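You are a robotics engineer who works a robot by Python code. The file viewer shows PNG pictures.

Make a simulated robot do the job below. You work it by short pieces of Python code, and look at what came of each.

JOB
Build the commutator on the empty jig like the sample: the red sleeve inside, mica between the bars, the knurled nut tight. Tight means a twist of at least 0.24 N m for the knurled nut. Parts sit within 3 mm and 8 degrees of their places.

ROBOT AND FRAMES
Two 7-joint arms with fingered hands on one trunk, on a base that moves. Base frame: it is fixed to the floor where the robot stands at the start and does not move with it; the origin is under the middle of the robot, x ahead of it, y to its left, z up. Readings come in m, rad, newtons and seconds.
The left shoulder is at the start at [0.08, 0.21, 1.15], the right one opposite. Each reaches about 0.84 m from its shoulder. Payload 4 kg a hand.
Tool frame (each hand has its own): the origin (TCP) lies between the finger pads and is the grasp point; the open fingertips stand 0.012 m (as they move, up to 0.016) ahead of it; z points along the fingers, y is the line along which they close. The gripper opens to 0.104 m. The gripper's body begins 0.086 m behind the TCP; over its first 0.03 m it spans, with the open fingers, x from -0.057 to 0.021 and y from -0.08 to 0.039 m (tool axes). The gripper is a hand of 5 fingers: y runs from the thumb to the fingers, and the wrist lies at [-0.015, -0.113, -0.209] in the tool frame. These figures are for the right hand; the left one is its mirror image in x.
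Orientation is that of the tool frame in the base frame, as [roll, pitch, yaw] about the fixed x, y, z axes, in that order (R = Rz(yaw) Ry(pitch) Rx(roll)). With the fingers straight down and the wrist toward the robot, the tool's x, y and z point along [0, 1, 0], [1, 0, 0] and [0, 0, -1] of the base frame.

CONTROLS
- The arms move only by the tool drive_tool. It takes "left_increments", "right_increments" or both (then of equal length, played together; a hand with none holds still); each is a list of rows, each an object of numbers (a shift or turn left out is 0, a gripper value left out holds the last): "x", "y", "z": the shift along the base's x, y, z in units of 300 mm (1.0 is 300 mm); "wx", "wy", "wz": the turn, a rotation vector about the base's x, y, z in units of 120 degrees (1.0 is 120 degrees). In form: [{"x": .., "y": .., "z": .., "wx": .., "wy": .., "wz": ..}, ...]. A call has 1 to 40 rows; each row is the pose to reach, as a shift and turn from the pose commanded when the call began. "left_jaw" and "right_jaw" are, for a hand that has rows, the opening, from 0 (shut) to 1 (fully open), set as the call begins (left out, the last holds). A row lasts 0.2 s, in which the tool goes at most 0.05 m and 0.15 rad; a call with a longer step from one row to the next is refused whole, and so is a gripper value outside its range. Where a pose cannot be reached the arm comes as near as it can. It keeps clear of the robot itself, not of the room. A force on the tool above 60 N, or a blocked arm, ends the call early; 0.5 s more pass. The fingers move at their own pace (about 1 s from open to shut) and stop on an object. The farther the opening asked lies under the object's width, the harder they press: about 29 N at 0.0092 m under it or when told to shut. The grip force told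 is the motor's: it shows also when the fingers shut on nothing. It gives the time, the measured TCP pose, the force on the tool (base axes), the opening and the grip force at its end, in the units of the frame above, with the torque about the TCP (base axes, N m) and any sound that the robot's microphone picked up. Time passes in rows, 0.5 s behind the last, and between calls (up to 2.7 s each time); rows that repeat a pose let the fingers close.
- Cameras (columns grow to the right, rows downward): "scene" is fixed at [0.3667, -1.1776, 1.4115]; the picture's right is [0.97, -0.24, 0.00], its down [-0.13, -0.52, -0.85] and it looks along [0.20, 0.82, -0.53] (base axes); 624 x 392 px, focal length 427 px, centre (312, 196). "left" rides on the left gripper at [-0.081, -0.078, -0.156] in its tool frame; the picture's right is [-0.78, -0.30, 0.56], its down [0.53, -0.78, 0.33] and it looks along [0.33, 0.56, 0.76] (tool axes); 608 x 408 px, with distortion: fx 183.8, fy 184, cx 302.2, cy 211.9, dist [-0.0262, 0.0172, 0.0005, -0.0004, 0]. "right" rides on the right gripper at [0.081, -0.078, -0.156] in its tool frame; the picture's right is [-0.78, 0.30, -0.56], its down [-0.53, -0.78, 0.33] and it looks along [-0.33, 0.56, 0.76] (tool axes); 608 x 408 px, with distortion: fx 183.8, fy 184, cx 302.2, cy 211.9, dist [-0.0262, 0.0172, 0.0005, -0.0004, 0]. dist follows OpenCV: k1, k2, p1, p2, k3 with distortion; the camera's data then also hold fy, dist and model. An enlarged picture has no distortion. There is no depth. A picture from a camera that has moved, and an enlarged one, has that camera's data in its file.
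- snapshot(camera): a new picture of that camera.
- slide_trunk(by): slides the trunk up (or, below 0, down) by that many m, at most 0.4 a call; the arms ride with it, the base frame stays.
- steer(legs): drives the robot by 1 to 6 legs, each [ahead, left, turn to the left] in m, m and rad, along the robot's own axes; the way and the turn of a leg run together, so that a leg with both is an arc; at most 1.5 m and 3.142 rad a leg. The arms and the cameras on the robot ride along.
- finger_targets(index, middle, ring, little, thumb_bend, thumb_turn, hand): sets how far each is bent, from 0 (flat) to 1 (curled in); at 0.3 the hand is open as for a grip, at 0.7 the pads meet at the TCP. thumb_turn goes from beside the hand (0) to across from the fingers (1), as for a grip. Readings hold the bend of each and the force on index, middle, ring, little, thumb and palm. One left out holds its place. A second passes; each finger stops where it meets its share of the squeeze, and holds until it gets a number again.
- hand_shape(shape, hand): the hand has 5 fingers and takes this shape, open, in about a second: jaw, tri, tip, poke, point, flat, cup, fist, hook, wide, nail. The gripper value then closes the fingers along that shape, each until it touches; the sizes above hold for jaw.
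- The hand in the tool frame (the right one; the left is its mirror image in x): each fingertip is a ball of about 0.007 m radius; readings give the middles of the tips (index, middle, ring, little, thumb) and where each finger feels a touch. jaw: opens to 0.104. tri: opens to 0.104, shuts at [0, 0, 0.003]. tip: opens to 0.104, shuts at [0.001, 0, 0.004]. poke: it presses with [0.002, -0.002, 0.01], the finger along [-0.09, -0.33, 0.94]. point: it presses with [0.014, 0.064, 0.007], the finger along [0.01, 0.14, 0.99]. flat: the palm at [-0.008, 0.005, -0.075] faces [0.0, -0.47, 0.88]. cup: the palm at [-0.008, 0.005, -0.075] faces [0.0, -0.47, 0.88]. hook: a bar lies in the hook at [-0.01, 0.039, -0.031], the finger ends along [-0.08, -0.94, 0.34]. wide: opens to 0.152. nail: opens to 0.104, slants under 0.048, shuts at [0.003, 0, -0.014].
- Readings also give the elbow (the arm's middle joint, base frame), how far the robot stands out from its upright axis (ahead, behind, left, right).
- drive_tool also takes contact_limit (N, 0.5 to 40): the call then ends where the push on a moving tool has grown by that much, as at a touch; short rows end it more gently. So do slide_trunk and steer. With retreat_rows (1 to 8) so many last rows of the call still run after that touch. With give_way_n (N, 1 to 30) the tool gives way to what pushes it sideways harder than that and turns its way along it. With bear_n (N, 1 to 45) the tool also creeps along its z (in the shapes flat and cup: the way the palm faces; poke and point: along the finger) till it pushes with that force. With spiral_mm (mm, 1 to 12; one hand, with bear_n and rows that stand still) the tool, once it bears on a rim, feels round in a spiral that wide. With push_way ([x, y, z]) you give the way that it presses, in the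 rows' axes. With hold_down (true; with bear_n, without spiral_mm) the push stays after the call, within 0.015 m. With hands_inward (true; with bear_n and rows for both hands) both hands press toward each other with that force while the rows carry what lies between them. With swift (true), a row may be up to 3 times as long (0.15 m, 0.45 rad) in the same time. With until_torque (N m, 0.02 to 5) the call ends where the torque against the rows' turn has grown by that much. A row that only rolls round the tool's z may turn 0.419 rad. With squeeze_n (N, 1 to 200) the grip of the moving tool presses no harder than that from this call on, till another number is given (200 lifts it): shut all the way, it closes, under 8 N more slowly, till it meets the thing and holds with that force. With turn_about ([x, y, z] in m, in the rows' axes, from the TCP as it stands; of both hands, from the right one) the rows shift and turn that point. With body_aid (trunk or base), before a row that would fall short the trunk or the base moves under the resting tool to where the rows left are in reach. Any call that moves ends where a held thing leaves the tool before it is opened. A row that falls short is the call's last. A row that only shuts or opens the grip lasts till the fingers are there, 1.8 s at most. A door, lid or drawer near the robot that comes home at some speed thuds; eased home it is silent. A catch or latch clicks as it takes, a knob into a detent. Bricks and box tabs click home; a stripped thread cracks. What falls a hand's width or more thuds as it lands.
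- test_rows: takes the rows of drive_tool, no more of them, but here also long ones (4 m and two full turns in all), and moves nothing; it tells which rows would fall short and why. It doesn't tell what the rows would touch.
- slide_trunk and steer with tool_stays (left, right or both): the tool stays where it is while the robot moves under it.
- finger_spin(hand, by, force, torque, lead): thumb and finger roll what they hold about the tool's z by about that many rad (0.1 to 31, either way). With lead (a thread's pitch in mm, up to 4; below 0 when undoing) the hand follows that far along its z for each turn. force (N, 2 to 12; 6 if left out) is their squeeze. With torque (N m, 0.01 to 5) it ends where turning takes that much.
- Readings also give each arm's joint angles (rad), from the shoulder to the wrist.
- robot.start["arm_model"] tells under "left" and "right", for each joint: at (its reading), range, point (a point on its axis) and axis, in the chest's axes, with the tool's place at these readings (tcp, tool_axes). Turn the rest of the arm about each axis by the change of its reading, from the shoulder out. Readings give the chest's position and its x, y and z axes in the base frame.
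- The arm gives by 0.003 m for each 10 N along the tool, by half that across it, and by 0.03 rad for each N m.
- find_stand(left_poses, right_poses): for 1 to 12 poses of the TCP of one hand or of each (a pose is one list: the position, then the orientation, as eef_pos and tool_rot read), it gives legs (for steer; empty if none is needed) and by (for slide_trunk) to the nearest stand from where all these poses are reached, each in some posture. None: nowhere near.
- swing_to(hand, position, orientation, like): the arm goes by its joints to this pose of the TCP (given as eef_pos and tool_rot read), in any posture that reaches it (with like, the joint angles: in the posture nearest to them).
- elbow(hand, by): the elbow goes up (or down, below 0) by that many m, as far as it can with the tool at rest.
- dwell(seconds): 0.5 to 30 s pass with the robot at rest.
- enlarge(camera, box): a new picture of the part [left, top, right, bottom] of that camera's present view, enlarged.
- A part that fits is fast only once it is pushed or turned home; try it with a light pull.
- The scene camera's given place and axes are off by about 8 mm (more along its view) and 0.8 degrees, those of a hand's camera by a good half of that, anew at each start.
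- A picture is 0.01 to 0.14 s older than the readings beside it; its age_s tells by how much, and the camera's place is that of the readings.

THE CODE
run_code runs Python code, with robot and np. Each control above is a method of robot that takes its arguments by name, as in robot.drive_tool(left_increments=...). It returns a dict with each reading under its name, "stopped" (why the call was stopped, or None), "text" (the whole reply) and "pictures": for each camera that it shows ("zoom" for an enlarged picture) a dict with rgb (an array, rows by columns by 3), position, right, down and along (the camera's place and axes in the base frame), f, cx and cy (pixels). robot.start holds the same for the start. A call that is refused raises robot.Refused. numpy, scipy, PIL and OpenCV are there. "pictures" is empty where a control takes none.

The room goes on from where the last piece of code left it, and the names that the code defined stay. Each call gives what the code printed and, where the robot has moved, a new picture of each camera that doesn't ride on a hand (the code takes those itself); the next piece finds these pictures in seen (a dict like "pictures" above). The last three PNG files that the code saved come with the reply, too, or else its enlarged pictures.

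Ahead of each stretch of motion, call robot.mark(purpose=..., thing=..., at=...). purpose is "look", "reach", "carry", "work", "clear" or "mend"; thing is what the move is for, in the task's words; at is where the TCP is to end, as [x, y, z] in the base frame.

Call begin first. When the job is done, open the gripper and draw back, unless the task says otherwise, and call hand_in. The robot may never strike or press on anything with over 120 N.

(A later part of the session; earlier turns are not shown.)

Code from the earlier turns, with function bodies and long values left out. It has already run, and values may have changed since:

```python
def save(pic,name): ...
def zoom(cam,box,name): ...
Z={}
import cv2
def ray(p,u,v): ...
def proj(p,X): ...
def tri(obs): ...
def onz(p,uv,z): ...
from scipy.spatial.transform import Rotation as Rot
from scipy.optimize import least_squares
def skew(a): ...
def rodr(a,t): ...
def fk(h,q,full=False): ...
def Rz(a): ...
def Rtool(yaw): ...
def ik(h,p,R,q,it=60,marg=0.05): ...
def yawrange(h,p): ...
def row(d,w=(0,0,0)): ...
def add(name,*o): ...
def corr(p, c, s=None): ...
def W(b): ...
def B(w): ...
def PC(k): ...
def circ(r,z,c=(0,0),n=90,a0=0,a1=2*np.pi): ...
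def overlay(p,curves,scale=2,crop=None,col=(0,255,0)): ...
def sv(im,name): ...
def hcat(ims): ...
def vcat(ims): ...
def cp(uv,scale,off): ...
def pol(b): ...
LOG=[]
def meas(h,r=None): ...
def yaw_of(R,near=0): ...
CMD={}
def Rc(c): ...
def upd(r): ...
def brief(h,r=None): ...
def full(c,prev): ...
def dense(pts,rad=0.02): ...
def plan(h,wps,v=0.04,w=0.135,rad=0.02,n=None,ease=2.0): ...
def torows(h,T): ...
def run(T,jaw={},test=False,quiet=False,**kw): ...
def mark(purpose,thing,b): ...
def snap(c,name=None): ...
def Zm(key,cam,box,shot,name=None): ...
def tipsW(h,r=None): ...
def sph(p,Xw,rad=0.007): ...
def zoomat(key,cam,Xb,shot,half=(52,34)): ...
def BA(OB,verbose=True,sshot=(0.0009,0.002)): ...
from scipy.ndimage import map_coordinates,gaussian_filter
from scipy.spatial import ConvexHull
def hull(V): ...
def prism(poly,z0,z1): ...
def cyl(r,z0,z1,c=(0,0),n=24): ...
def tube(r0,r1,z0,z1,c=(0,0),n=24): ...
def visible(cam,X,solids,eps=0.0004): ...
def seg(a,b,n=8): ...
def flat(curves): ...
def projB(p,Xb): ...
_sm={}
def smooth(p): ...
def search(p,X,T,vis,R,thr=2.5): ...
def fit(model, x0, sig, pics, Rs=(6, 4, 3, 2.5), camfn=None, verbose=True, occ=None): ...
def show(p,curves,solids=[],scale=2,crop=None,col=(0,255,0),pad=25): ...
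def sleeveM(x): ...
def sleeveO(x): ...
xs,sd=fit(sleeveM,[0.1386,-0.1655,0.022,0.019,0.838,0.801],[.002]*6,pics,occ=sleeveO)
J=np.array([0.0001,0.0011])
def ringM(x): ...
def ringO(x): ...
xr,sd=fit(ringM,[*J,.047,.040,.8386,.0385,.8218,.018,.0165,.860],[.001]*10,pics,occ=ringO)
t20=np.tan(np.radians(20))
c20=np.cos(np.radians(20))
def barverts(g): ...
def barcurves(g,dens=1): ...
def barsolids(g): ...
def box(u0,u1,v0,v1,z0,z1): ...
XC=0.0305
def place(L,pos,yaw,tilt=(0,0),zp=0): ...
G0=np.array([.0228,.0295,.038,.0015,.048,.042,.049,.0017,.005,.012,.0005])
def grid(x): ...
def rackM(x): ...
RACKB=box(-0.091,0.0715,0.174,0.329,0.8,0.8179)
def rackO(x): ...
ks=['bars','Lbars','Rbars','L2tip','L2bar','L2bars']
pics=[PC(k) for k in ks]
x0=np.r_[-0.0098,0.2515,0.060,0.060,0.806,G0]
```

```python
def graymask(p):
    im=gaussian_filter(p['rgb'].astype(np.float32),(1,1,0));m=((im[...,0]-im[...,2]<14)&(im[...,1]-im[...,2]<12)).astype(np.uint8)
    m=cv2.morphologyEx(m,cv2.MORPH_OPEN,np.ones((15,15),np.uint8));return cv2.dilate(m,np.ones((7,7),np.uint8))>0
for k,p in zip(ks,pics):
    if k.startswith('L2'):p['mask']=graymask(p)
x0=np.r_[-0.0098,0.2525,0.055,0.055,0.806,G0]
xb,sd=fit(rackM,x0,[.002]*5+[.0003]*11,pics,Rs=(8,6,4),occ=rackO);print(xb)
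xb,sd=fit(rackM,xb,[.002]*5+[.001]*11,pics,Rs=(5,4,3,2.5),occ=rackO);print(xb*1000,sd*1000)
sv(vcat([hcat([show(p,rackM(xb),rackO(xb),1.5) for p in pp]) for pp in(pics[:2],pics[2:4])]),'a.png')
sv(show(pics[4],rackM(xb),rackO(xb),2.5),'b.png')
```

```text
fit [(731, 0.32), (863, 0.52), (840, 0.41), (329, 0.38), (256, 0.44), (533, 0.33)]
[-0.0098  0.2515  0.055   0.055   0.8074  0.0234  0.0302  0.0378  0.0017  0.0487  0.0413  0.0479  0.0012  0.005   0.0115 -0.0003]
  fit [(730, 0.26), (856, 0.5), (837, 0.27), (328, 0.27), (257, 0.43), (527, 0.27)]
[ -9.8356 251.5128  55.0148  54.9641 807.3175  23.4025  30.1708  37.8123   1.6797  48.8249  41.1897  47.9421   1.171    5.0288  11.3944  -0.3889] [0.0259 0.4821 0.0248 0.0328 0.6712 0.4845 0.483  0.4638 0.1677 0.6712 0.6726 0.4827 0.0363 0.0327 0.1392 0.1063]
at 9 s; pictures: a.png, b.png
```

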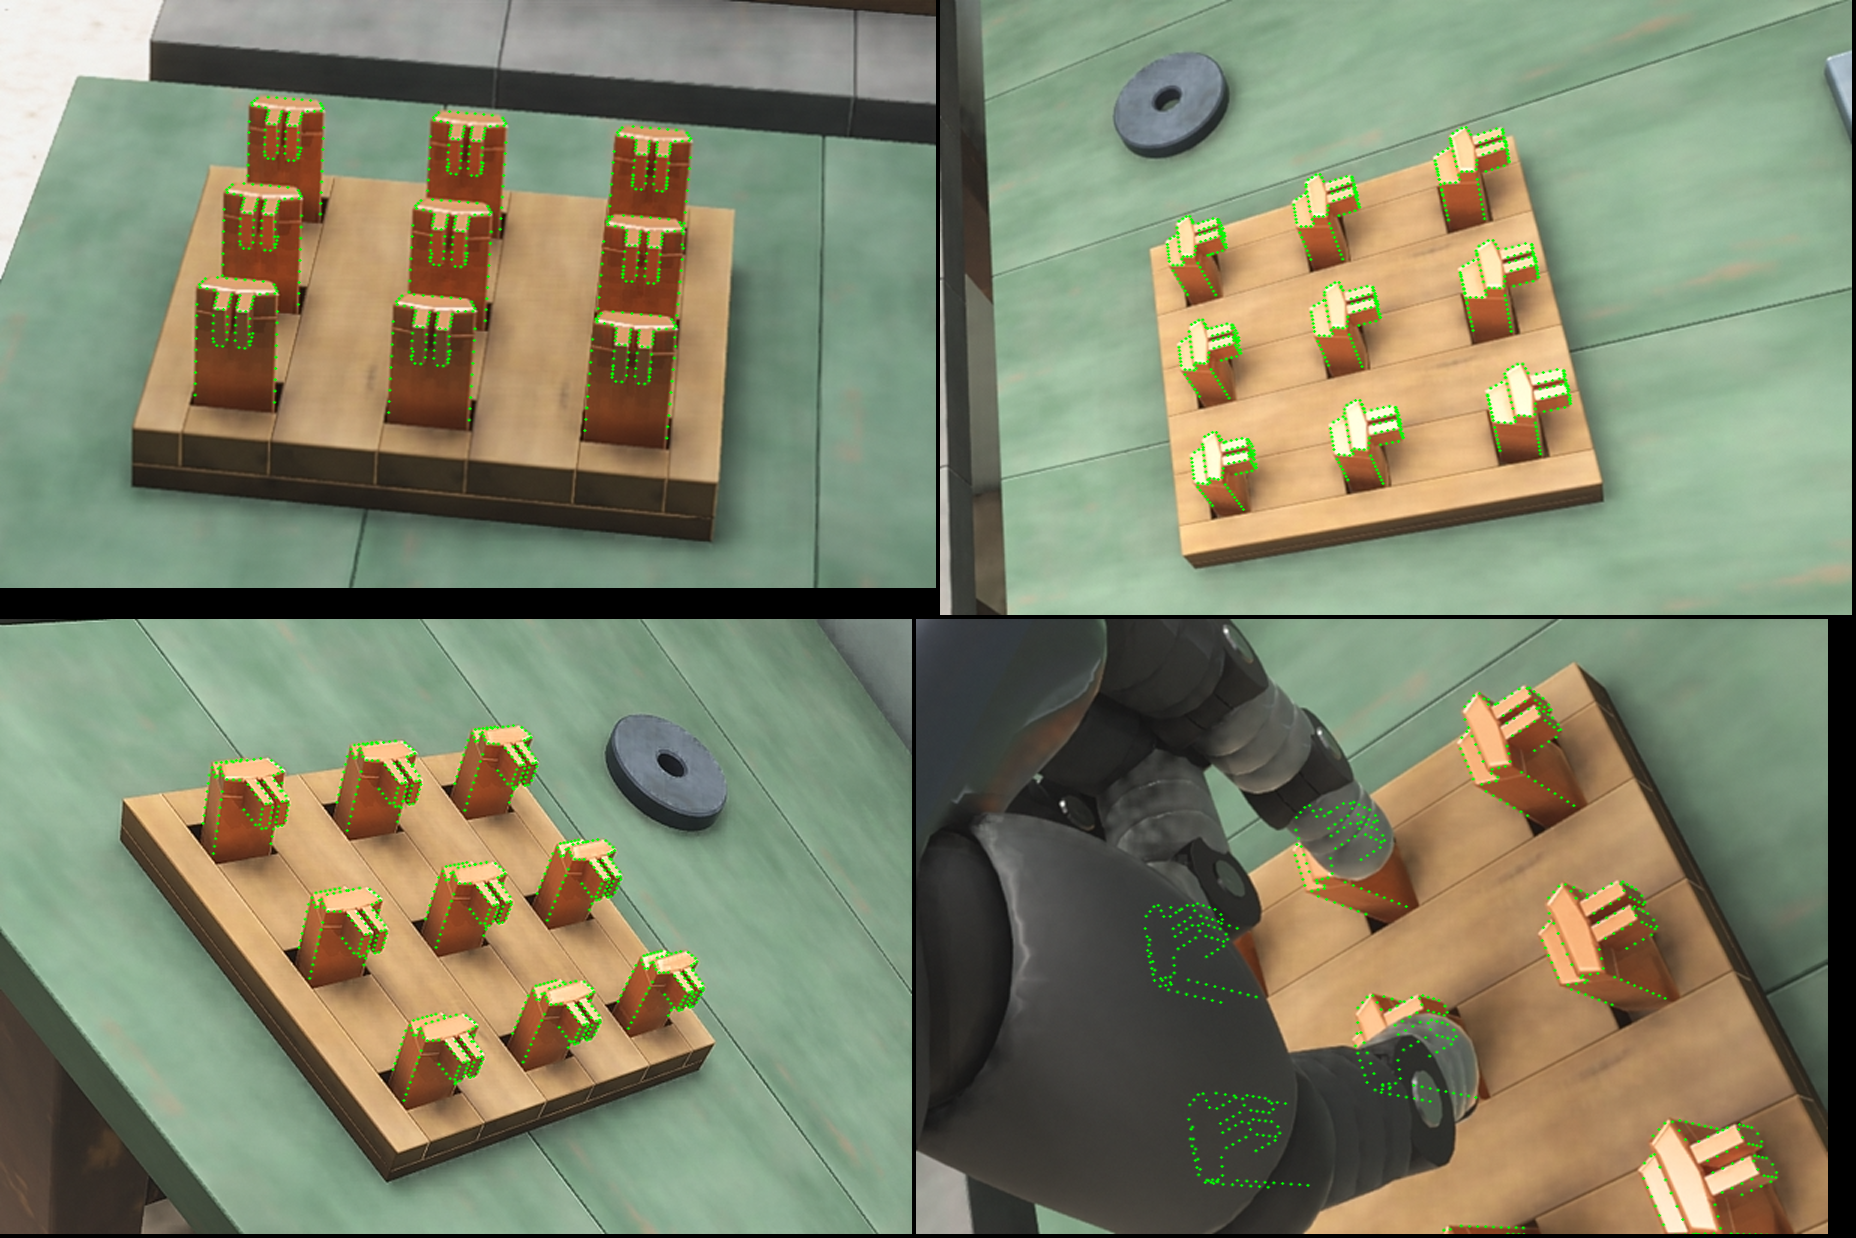

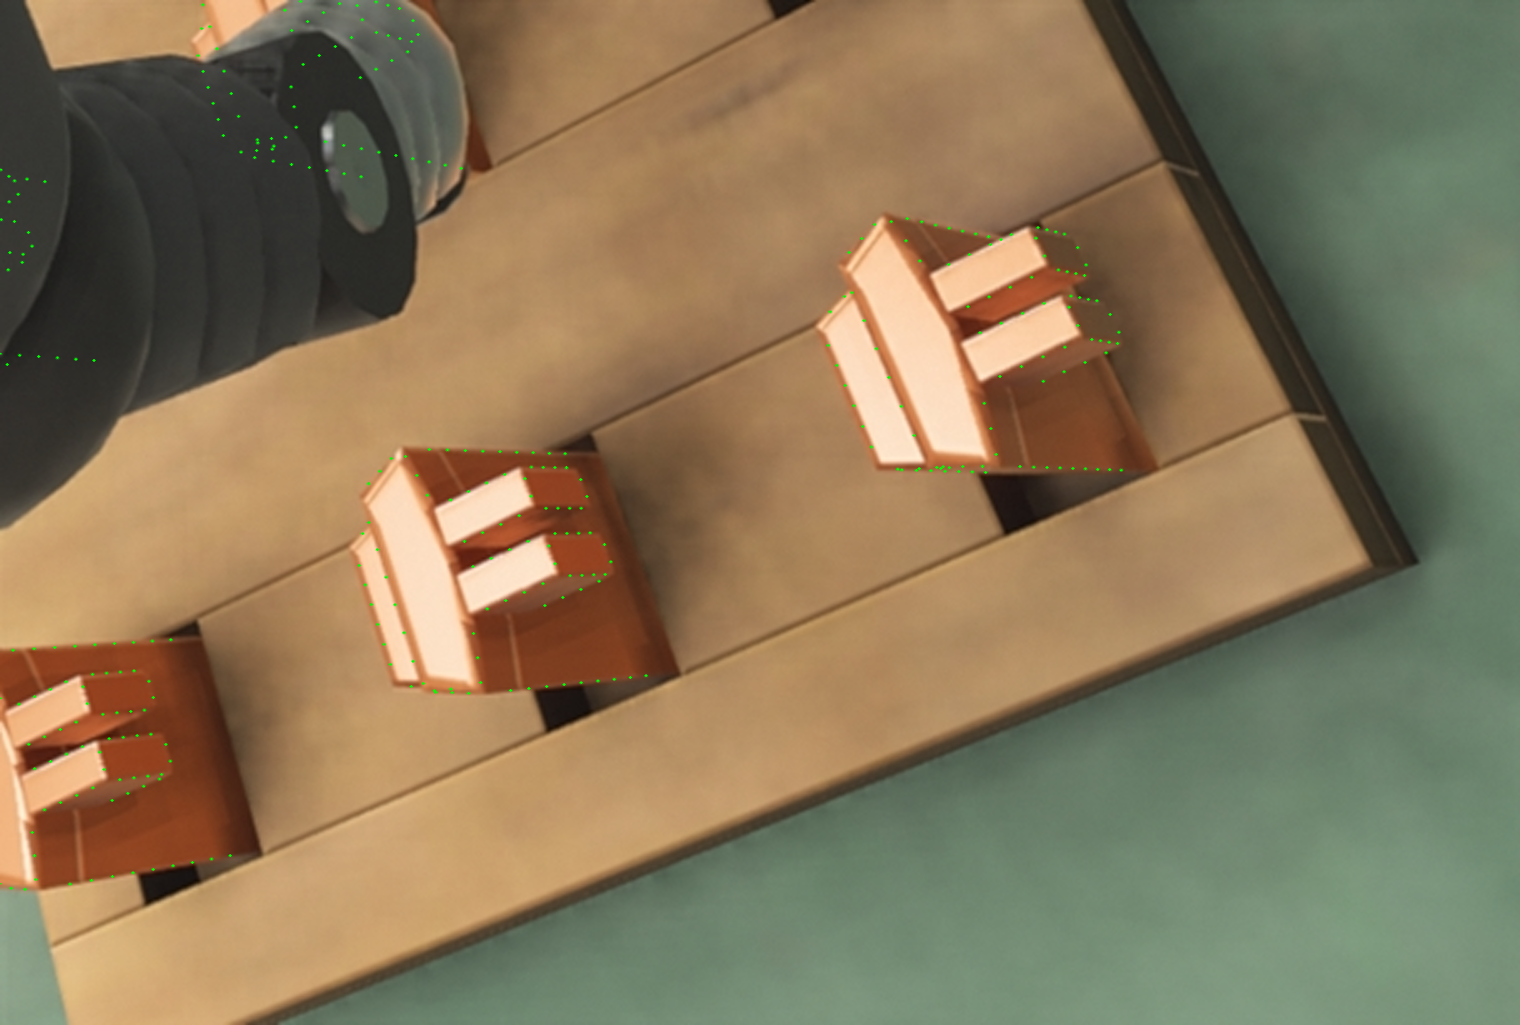

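```python
G=xb[5:].copy()
# ribs
def ribL(r0,r1,t,h):
    cs=[]
    for s in(1,-1):
        cs+= [seg([r0,s*t,0],[r1,s*t,0],8),seg([r0,s*t,h],[r1,s*t,h],8),seg([r0,s*t,0],[r0,s*t,h],2)]
    return cs
def ribM(x): return [c@Rz(x[0]+k*np.radians(40)).T+[xr[0],xr[1],xr[6]] for k in range(9) for c in ribL(*x[1:])]
def ribS(x): return [hull(prism([(x[1],-x[3]),(x[2],-x[3]),(x[2],x[3]),(x[1],x[3])],0,x[4])@Rz(x[0]+k*np.radians(40)).T+[xr[0],xr[1],xr[6]]) for k in range(9)]
RO=ringO(xr)
ks=['jig','Ljig','L1jig','L2jig','L2rib','Rjig'];pics=[PC(k) for k in ks]
xrib,sd=fit(ribM,[np.radians(10),.023,.0385,.001,.0045],[.02,.001,.0003,.0005,.001],pics,Rs=(4,3,2),occ=lambda x:RO+ribS(x));print(np.degrees(xrib[0]),xrib[1:]*1000,sd)
im1=hcat([show(p,ribM(xrib),RO+ribS(xrib),2.5,'auto') for p in(pics[0],pics[4])])
# sample
def micaL(m):
    xi,xs,xo,t,H,Hl=m;cs=[]
    for s in(1,-1):
        y=s*t/2
        for a,b,n in(((xi,0),(xi,Hl),12),((xo,0),(xo,H),12),((xi,Hl),(xs,Hl),4),((xs,Hl),(xs,H),4),((xs,H),(xo,H),5),((xi,0),(xo,0),6)):
            cs.append(seg([a[0],y,a[1]],[b[0],y,b[1]],n))
    for x,z in((xi,Hl),(xs,H),(xo,H),(xi,0),(xo,0)):cs.append(seg([x,-t/2,z],[x,t/2,z],2))
    return cs
def micaS(m):
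    xi,xs,xo,t,H,Hl=m;return [prism([(xi,-t/2),(xo,-t/2),(xo,t/2),(xi,t/2)],0,Hl),prism([(xs,-t/2),(xo,-t/2),(xo,t/2),(xs,t/2)],0,H)]
def atslot(L,c,a,z,dr=0,dt=0): return place(L,[c[0]+(XC+dr)*np.cos(a)-dt*np.sin(a),c[1]+(XC+dr)*np.sin(a)+dt*np.cos(a),z],a)
BL=barcurves(G);BS=barsolids(G)
def samM(x):
    return [c for k in range(9) for c in atslot(BL,x[:2],x[2]+k*np.radians(40),x[3],x[4])]+[circ(x[5],x[6],x[:2],60),circ(x[7],x[8],x[:2],40),circ(x[9],x[8],x[:2],24),circ(x[7],x[6],x[:2],40),circ(.047,x[10],x[:2],80)]
def samO(x):
    return [hull(c) for k in range(9) for c in atslot(BS,x[:2],x[2]+k*np.radians(40),x[3],x[4])]+[cyl(x[5],.86,x[6],x[:2]),cyl(x[7],.86,x[8],x[:2]),cyl(.047,.81,x[10],x[:2]),cyl(.0375,.81,.862,x[:2])]
ks=['sample','Lsam','L1sam','R1sam','L2sam','R2sam'];pics=[PC(k) for k in ks]
print([pol(B(onz(PC('R2sam'),uv,0.87))-[0.24,0.0014,0]) for uv in[(290,30),(228,42),(219,96),(279,172),(345,204)]])
x0=[0.2401,0.0014,np.radians(30),0.8213,0,.028,.873,.0165,.890,.006,.8387]
sv(vcat([im1,hcat([show(p,samM(x0),samO(x0),2.5,'auto') for p in(pics[0],pics[5])])]),'a.png')
```

```text
fit [(121, 0.56), (172, 0.73), (209, 0.28), (191, 0.51), (191, 0.94), (154, 0.48)]
9.940291539713318 [22.9494 38.5     0.9121  4.9848] [0.0009 0.0001 0.0003 0.     0.0001]
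[(48.1, 70.1, 0.87), (48.4, 110.8, 0.87), (47.4, 148.3, 0.87), (45.4, -167.2, 0.87), (43.8, -133.0, 0.87)]
at 9 s; pictures: a.png
```

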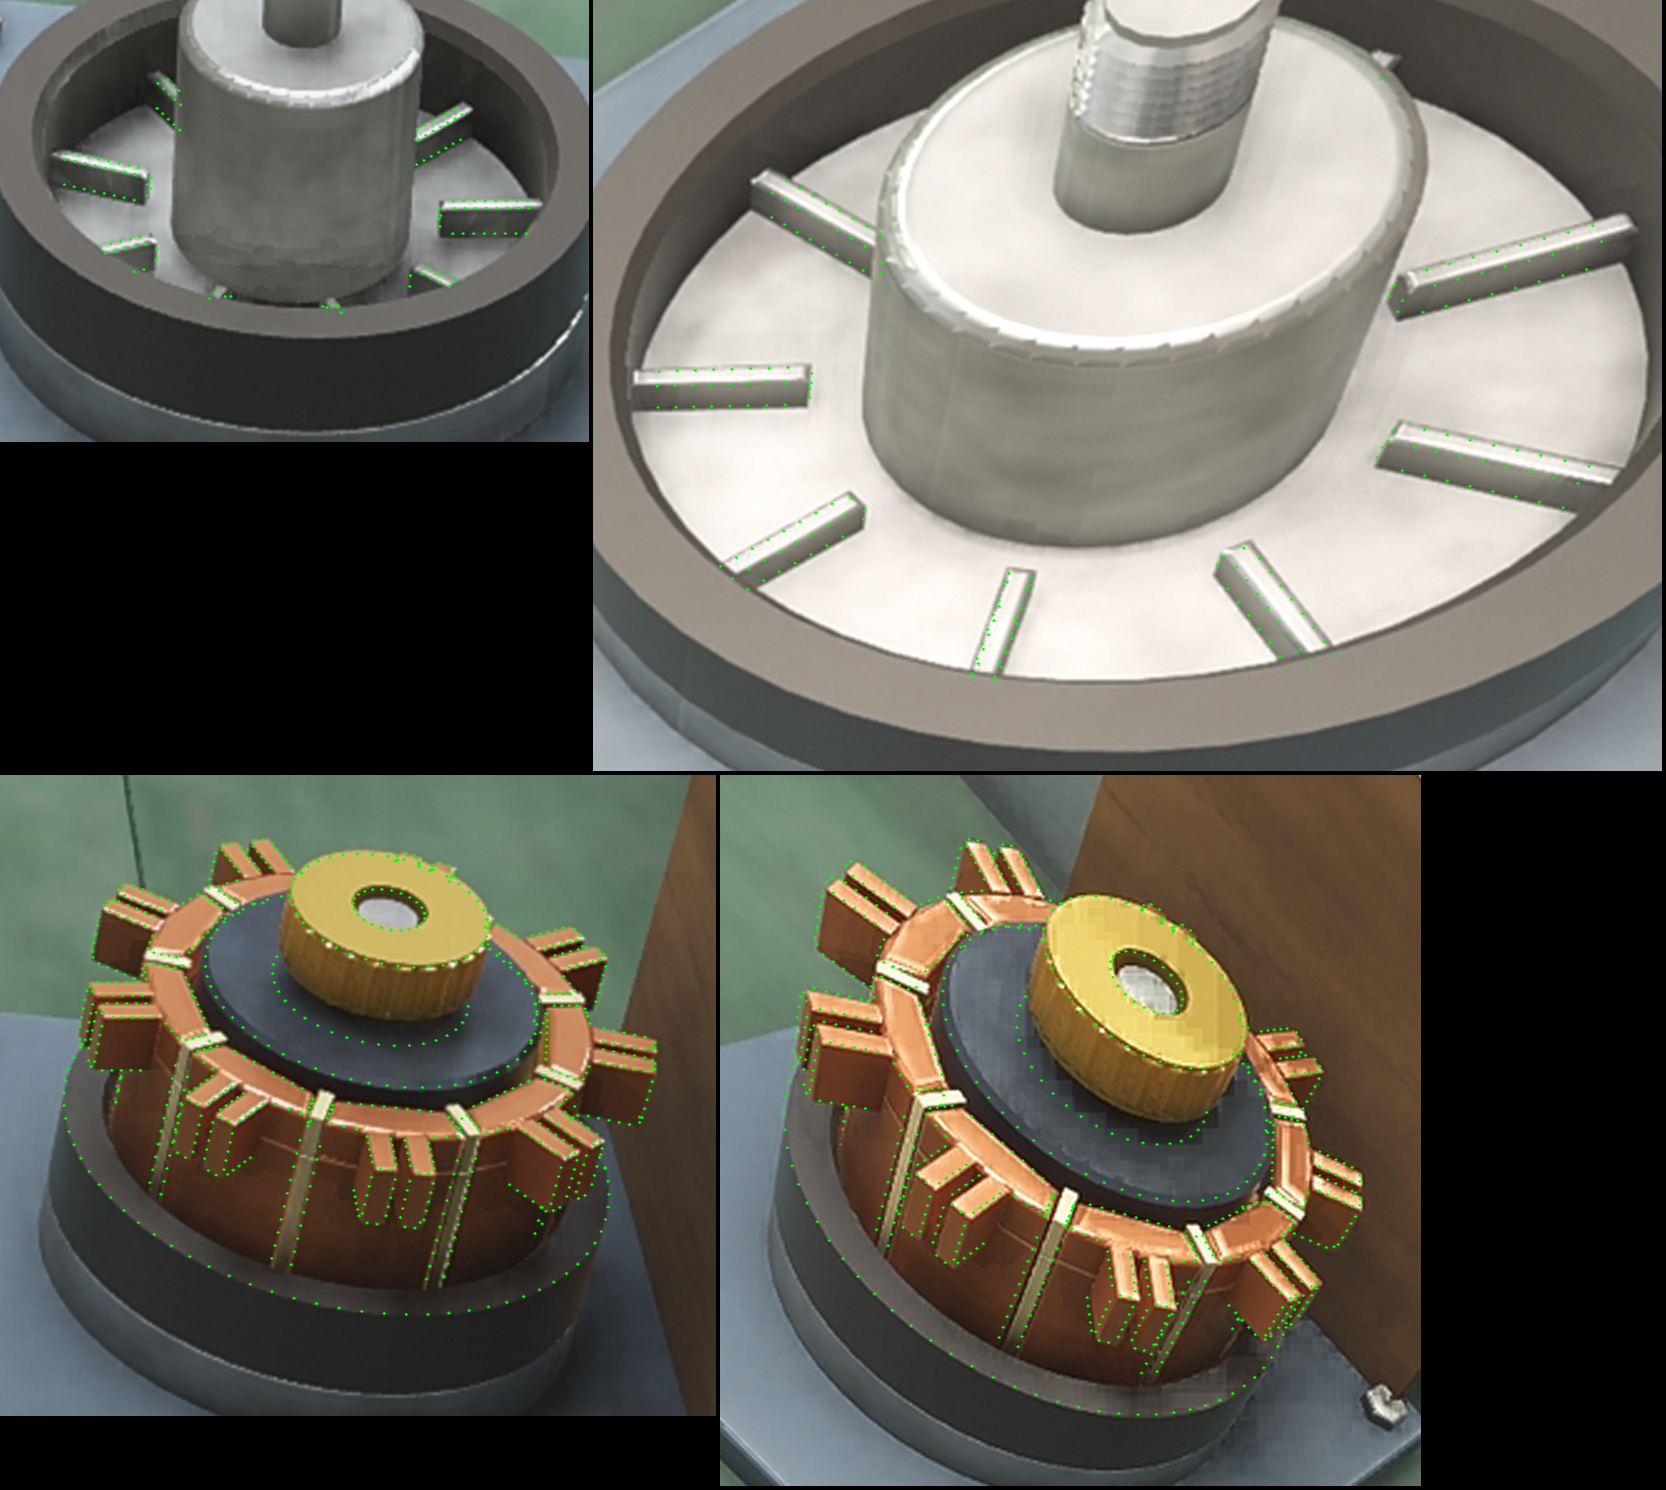

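```python
def samM(x):
    return [c for k in range(9) for c in atslot(BL,x[:2],x[2]+k*np.radians(40),x[3],x[4])]+[circ(x[5],x[6],x[:2],60),circ(x[7],x[8],x[:2],40),circ(x[9],x[8],x[:2],24),circ(x[7],x[11],x[:2],40),circ(.047,x[10],x[:2],80)]
x0=[0.2401,0.0014,np.radians(30),0.8225,0,.028,.874,.0165,.891,.006,.8387,.878]
xsam,sd=fit(samM,x0,[.001,.001,.02]+[.001]*9,pics,occ=samO);print(xsam*1000,np.degrees(xsam[2]))
im1=hcat([show(p,samM(xsam),samO(xsam),2.5,'auto') for p in(pics[0],pics[5])])
MRACK=box(-0.0907,0.0506,-0.3158,-0.161,0.8,0.8202)
def mrM(x): L=micaL(x[5:]);return [c for p in grid(x) for c in place(L,p,-np.pi/2)]
def mrO(x): L=micaS(x[5:]);return [hull(c) for p in grid(x) for c in place(L,p,-np.pi/2)]+[MRACK]
for uv1,uv2 in(((164,218),(379,337)),((446,62),(310,44)),((313,136),(342,186))): print(B(tri([(PC('mica'),uv1),(PC('R1mica'),uv2)])[0]))
ks=['mica','L1mica','R1mica'];picm=[PC(k) for k in ks]
x0=np.r_[-0.020,-0.2384,0.055,0.055,0.806,.0234,.0302,.0378,.0024,.045,.038]
sv(vcat([im1,hcat([show(p,mrM(x0),mrO(x0),1.5) for p in(picm[0],picm[2])])]),'a.png')
```

```text
fit [(785, 0.28), (810, 0.25), (897, 0.5), (817, 0.25), (758, 0.5), (767, 0.73)]
[240.3488   1.3297 522.7721 821.2229   0.0563  29.0433 873.227   16.5773 890.7099   6.1873 838.2889 878.7293] 29.952634882485565
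[-0.0767 -0.2992  0.855 ]
[ 0.0329 -0.1883  0.853 ]
[-0.0219 -0.2431  0.8529]
at 9 s; pictures: a.png
```

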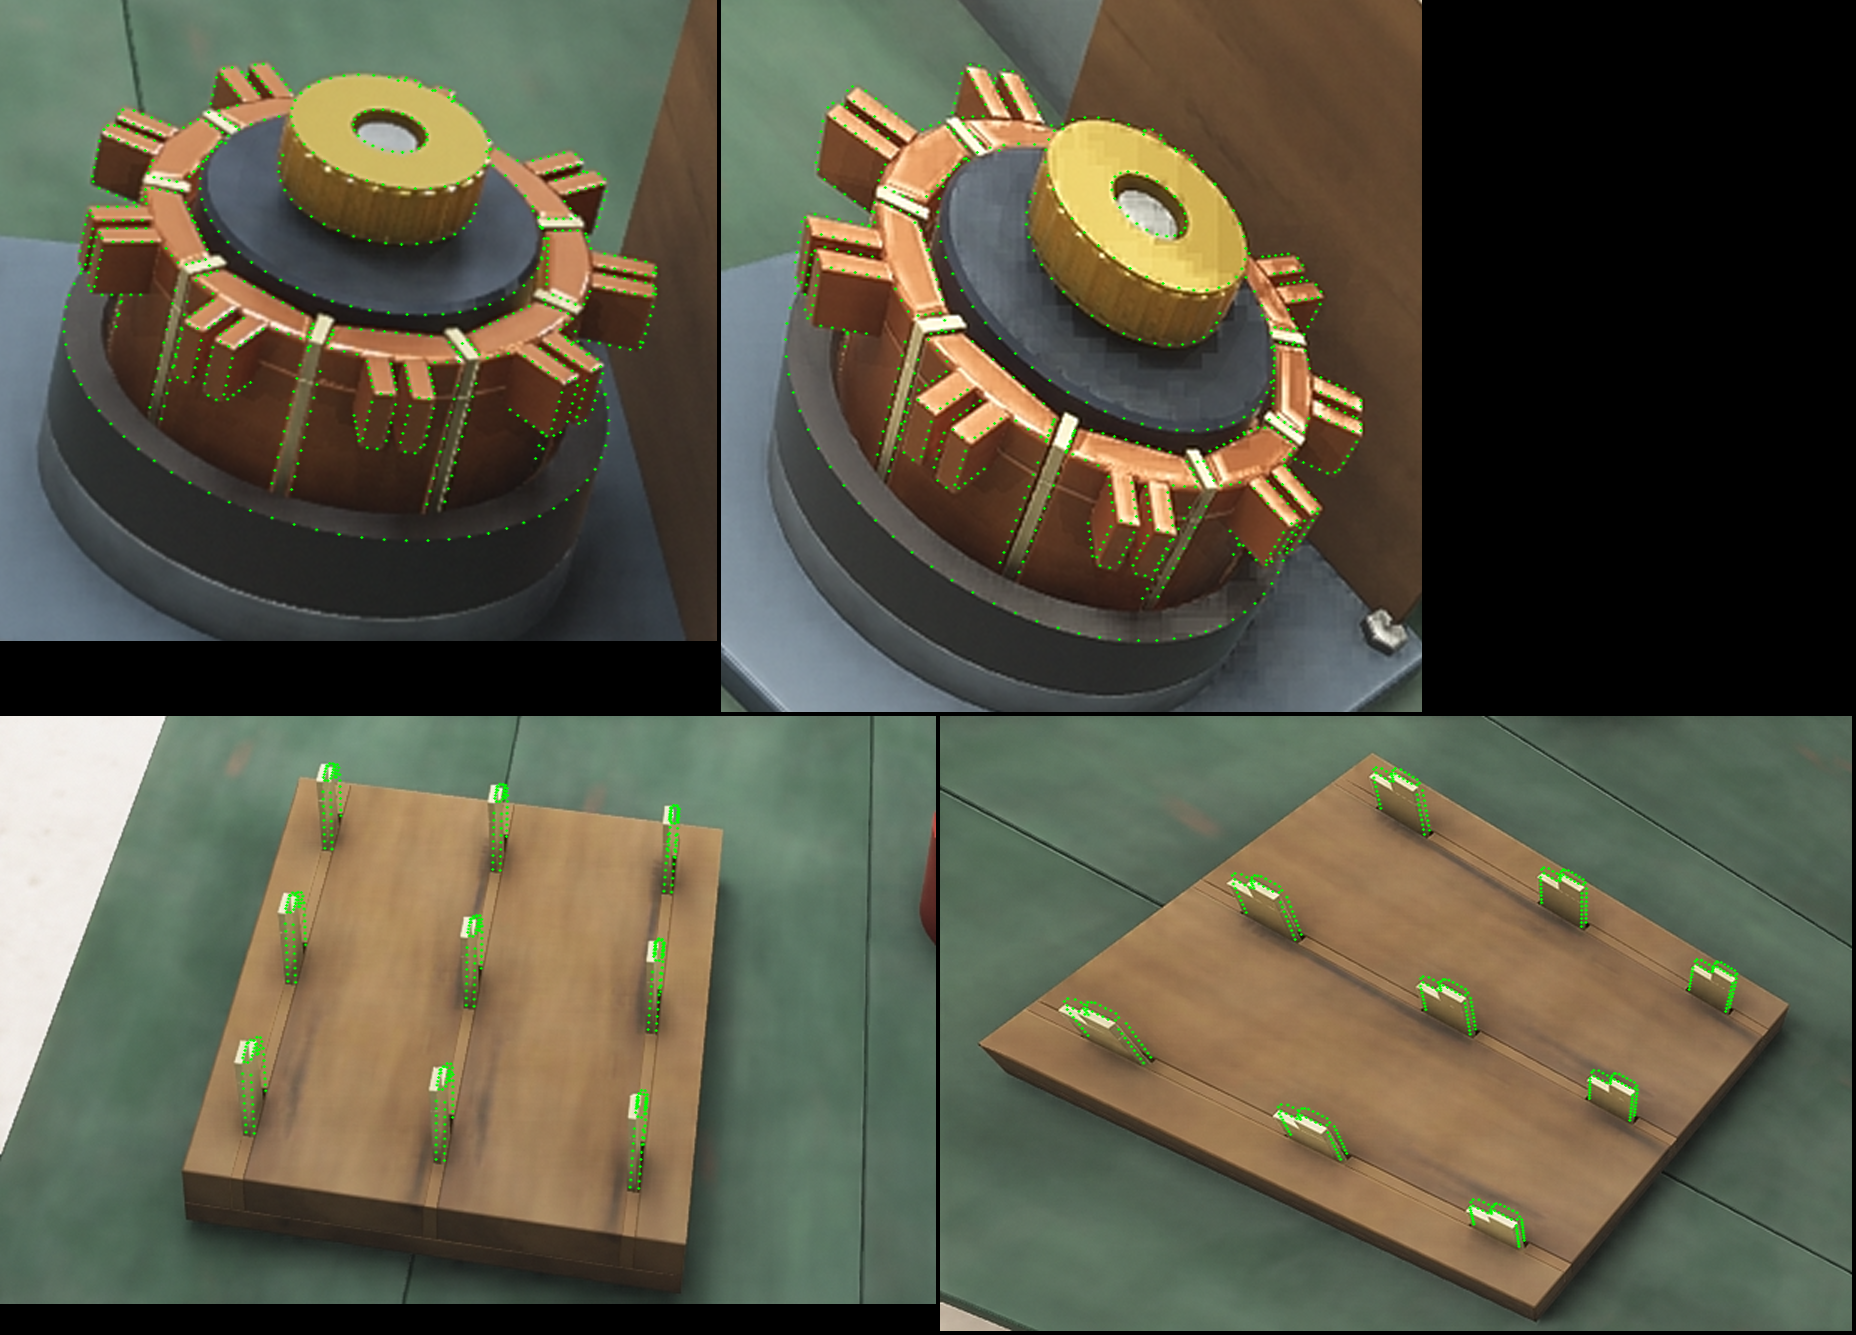

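```python
mark('reach','red sleeve',[0.139,-0.165,0.830])
r=run({'right':plan('right',[[0.139,-0.165,0.830]],v=0.025)})
r=run({'right':CMD['right'][None]},jaw={'right':0},squeeze_n=12)
print(r['text'])
zoomat('R3','right',[0.139,-0.165,0.825],'R3',(75,55));save(Z['R3'],'a.png')
```

```text
t=9.8 right: at [ 0.1372 -0.1654  0.8316] yaw 15.0 | meas-cmd mm [-1.8 -0.4  1.6] rot deg [0.26 0.17 0.02] | F [-0.1  0.2  0.7] T [-0.   -0.02  0.  ] open 0.0657 grip 0.1 ff [0.1, 0.1, 0.0, 0.0, 0.1, 0.1] stopped None
    {"right joints allow a turn about the tool's z of": [2.967, -2.443]}
t=12.8 right: at [ 0.137  -0.1653  0.832 ] yaw 15.0 | meas-cmd mm [-2.  -0.3  2. ] rot deg [0.26 0.17 0.02] | F [ 0.8 -0.5  0.1] T [-0.02 -0.01 -0.02] open 0.0001 grip 11.4 ff [0.0, 0.0, 0.0, 0.0, 0.0, 0.0] stopped None
    {'left_mean force': [-0.04, 0.08, 0.15], 'right_mean force': [0.04, 0.0, 0.09], "right joints allow a turn about the tool's z of": [2.967, -2.443]}
t: 12.8
left_eef_pos: [0.6547, -0.2909, 0.9507]
left_tool_rot: [-3.14, -0.002, 1.171]
left_ft_force: [-0.1, 0.2, 0.3]
left_mean force: [-0.04, 0.08, 0.15]
left_torque: [0.0, -0.01, 0.03]
left_opening: 0.0245
left_grasp_force: 0.1
left_shape: tip
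left_bend: [0.59, 0.93, 0.95, 0.96, 0.6, 1.0]
left_finger forces: [0.1, 0.0, 0.1, 0.1, 0.0, 0.1]
left_fingertips: [[-0.0004, 0.0198, 0.0042], [0.008, -0.0034, -0.0476], [0.0249, -0.0072, -0.0552], [0.0354, -0.0085, -0.0618], [0.0016, -0.0207, 0.003]]
left_joint angles: [-1.073, 1.044, 1.255, 2.337, -0.775, -1.78, -0.881]
left_elbow: [0.3791, -0.4095, 0.9945]
right_eef_pos: [0.67, -0.686, 0.832]
right_tool_rot: [-3.137, -0.003, 1.43]
right_ft_force: [0.5, -0.8, 0.1]
right_mean force: [0.04, 0.0, 0.09]
right_torque: [-0.02, 0.0, -0.02]
right_opening: 0.0001
right_grasp_force: 11.4
right_shape: tri
right_bend: [0.7, 0.71, 0.96, 0.97, 0.7, 1.0]
right_finger forces: [0.0, 0.0, 0.0, 0.0, 0.0, 0.0]
right_fingertips: [[0.008, 0.0029, 0.0046], [-0.0089, 0.0026, 0.0039], [-0.0251, -0.007, -0.0562], [-0.0356, -0.0072, -0.0629], [0.0003, -0.0066, 0.0032]]
right_joint angles: [0.808, 0.951, -1.346, 1.599, 0.695, -1.176, 0.421]
right_elbow: [0.2771, -0.7728, 0.9693]
right joints allow a turn about the tool's z of: [2.967, -2.443]
trunk travel left (down, up): [-0.525, 0.315]
robot x, y, heading: [0.2172, -0.3149, -0.399]
stands out: [0.609, 0.27, 0.298, 0.477]
chest position: [0.2198, -0.3166, 1.1501]
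chest axes: [[0.9211, -0.3893, -0.0023], [0.3893, 0.9211, 0.0009], [0.0018, -0.0018, 1.0]]
at 13 s; pictures: scene, a.png
```

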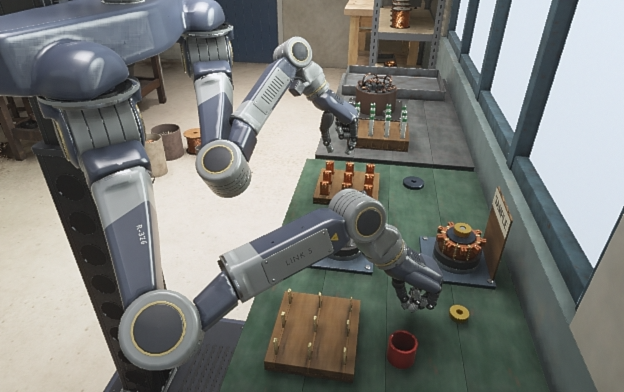

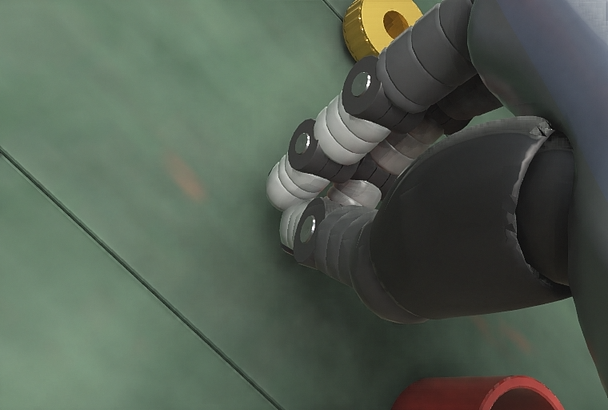

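```python
Zm('S3sl','scene',[360,305,464,380],'S')
Zm('R3sl','right',[270,260,420,370],'R3')
c0=B(onz(PC('S3sl'),proj(Z['S3sl'],onz(seen['scene'],(403,340),0.83))[0],0.8385));print(c0)
pics=[PC('S3sl'),PC('R3sl')];pics[1]['mask']=graymask(pics[1])
SLM=lambda x:sleeveM([x[0],x[1],xs[2],xs[3],x[2],x[2]-0.0387]);SLO=lambda x:sleeveO([x[0],x[1],xs[2],xs[3],x[2],x[2]-0.0387])
x2,sd=fit(SLM,[c0[0],c0[1],0.8385],[.004,.004,.0005],pics,Rs=(14,10,6,3),occ=SLO);print(x2,sd, x2[:2]-xs[:2])
p=PC('R3')
sv(hcat([show(q,SLM(x2),SLO(x2),1.5) for q in pics]),'a.png')
sv(overlay(p,[sph(p,x) for x in tipsW('right')[[0,1,4]]]+[(c,(255,0,0)) for c in sleeveM(xs)],2),'b.png')
print([B(x) for x in tipsW('right',LOG[-2])],[B(x) for x in tipsW('right')])
print(LOG[-2]['right_fingertips'])
```

```text
[ 0.1238 -0.2539  0.8385]
  fit [(165, 0.33), (122, 1.33)]
[ 0.1239 -0.2577  0.8395] [0.0001 0.0001 0.0001] [-0.0151 -0.0922]
[array([ 0.1735, -0.1462,  0.8272]), array([ 0.1785, -0.1629,  0.8274]), array([ 0.1381, -0.1914,  0.8866]), array([ 0.1395, -0.2022,  0.8938]), array([ 0.0986, -0.1756,  0.8294])] [array([ 0.1377, -0.1568,  0.8274]), array([ 0.1418, -0.1732,  0.8281]), array([ 0.1371, -0.1915,  0.8882]), array([ 0.1396, -0.2017,  0.8948]), array([ 0.1306, -0.1667,  0.8288])]
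[[0.0091, 0.0401, 0.0042], [-0.0083, 0.0406, 0.004], [-0.0252, -0.0061, -0.055], [-0.036, -0.0076, -0.0623], [0.0001, -0.0399, 0.0024]]
at 13 s; pictures: a.png, b.png
```

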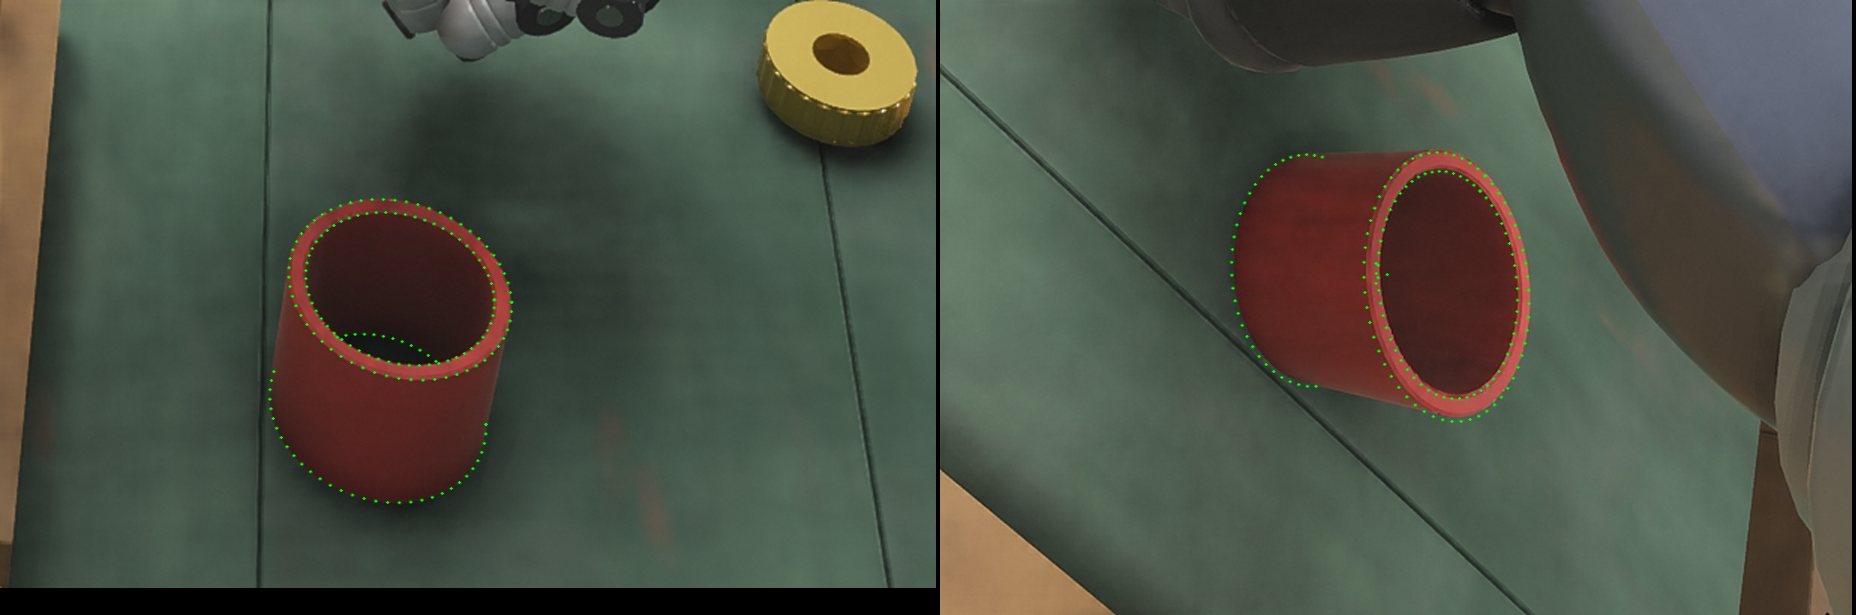

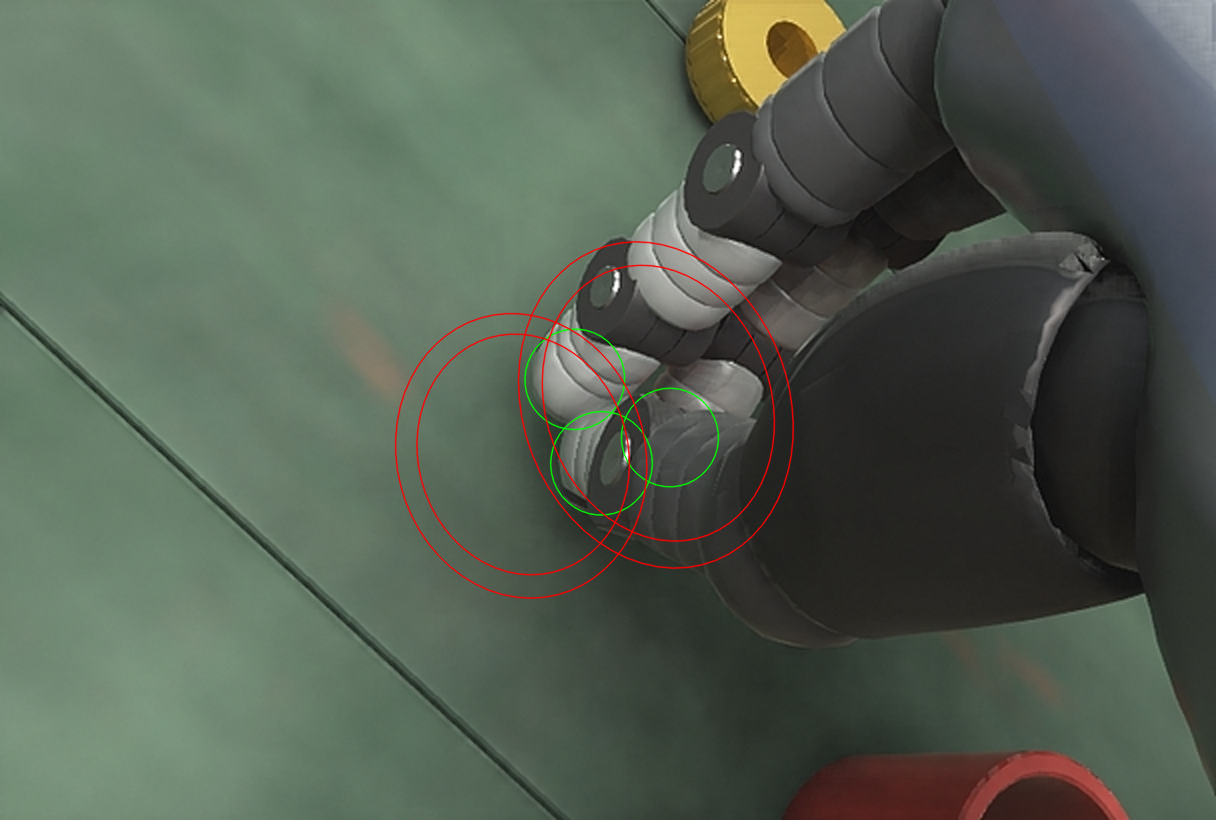

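```python
tg=[0.1250,-0.2575,0.828]
mark('mend','red sleeve',tg)
T=plan('right',[[0.139,-0.165,0.868],[tg[0],tg[1],0.868],tg],v=0.025,rad=0.025)
r=run({'right':T},jaw={'right':0.062})
zoomat('R4','right',[0.124,-0.2577,0.825],'R4',(75,55));p=PC('R4')
sv(overlay(p,[sph(p,x) for x in tipsW('right')[[0,1,4]]]+[(c,(0,0,255)) for c in SLM(x2)],2),'a.png')
pp,RR=meas('right');print('sleeve in tool',(W([x2[0],x2[1],0.8385])-pp)@RR,r['right_fingertips'])
```

```text
t=14.9 right: at [ 0.1239 -0.2574  0.8304] yaw 15.0 | meas-cmd mm [-1.1  0.1  2.4] rot deg [0.26 0.29 0.02] | F [ 0.2 -0.5 -0.2] T [ 0.    0.   -0.02] open 0.0614 grip 0.1 ff [0.1, 0.0, 0.0, 0.0, 0.0, 0.0] stopped None
    {"right joints allow a turn about the tool's z of": [2.967, -2.793]}
sleeve in tool [-0.0002 -0.0001 -0.0081] [[0.0104, 0.0382, 0.0038], [-0.0093, 0.038, 0.0041], [-0.0255, -0.0067, -0.0552], [-0.0379, -0.0085, -0.0618], [-0.0007, -0.0391, 0.0035]]
at 15 s; pictures: scene, a.png
```

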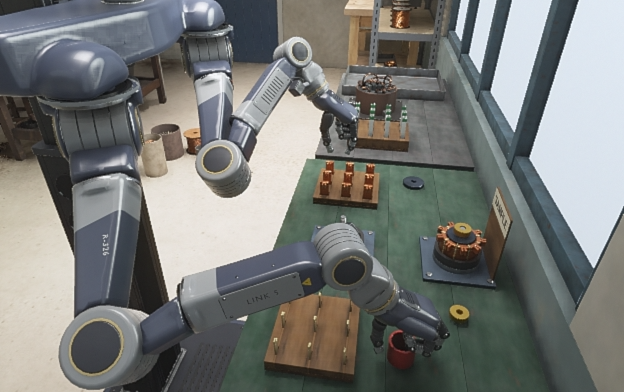

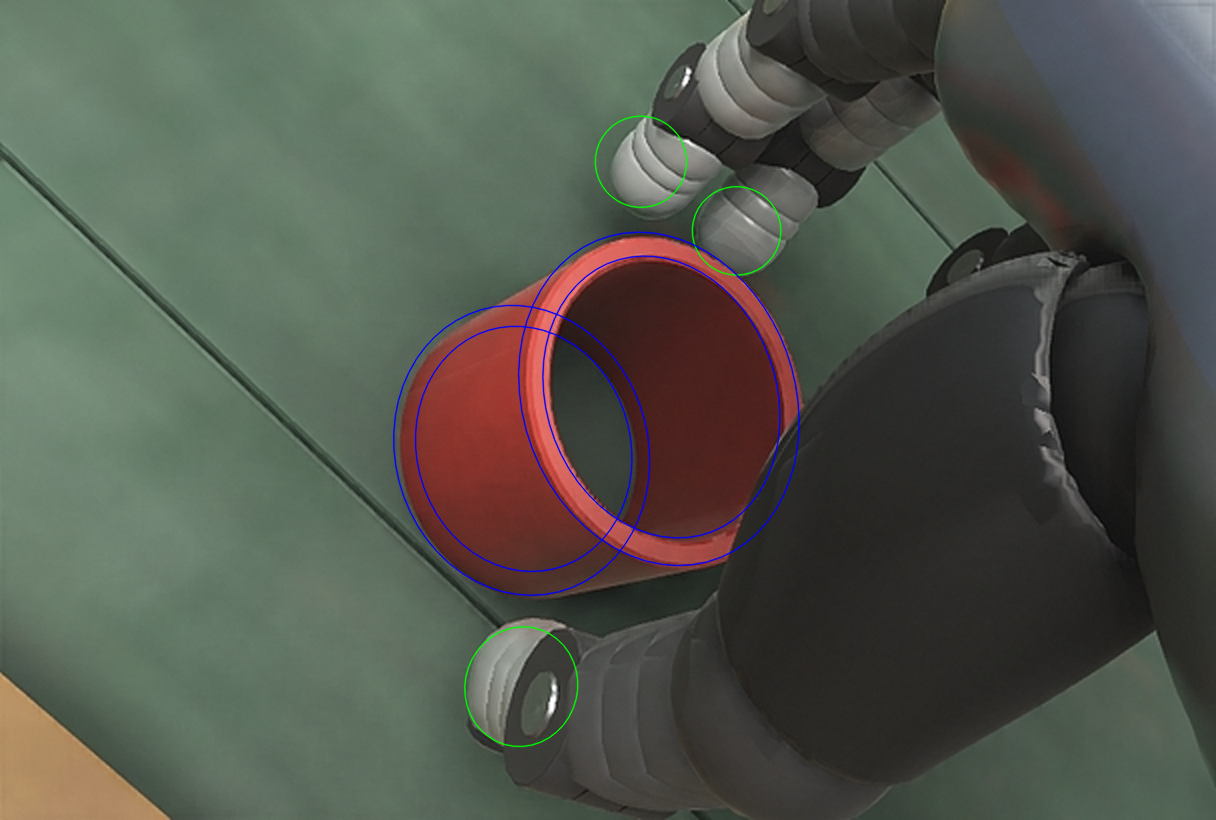

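```python
mark('reach','red sleeve',tg)
r=run({'right':CMD['right'][None]},jaw={'right':0.042},squeeze_n=5)
print(r['right_fingertips'],r['right_bend'],[ (k,v) for k,v in r.items() if 'touch' in k or 'sound' in k])
zoomat('R5','right',[0.124,-0.2577,0.825],'R5',(75,55));p=PC('R5')
sv(overlay(p,[sph(p,x) for x in tipsW('right')[[0,1,4]]]+[(c,(0,0,255)) for c in SLM(x2)],2),'a.png')
zoomat('S5','scene',[0.124,-0.2577,0.835],'S');sv(overlay(PC('S5'),[],2),'b.png')
```

```text
t=16.2 right: at [ 0.1237 -0.2583  0.8311] yaw 15.0 | meas-cmd mm [-1.3 -0.8  3.1] rot deg [0.26 0.17 0.02] | F [-0.2  0.5  0.2] T [-0.01 -0.03  0.02] open 0.0422 grip 0.1 ff [0.4, 0.1, 0.1, 0.0, 0.4, 0.1] stopped None
    {'left_mean force': [0.05, 0.01, 0.2], 'right_mean force': [0.02, 0.21, -0.05], 'right_touch': [[0.0067, 0.0218, 0.0043], None, None, None, [0.0007, -0.0218, 0.0026]], "right joints allow a turn about the tool's z of": [2.967, -2.793]}
[[0.0086, 0.0288, 0.0046], [-0.0092, 0.0284, 0.0041], [-0.0255, -0.0067, -0.0552], [-0.0359, -0.0079, -0.0622], [-0.0001, -0.029, 0.0031]] [0.54, 0.54, 0.95, 0.96, 0.53, 1.0] [('right_touch', [[0.0067, 0.0218, 0.0043], None, None, None, [0.0007, -0.0218, 0.0026]])]
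at 16 s; pictures: scene, a.png, b.png
```

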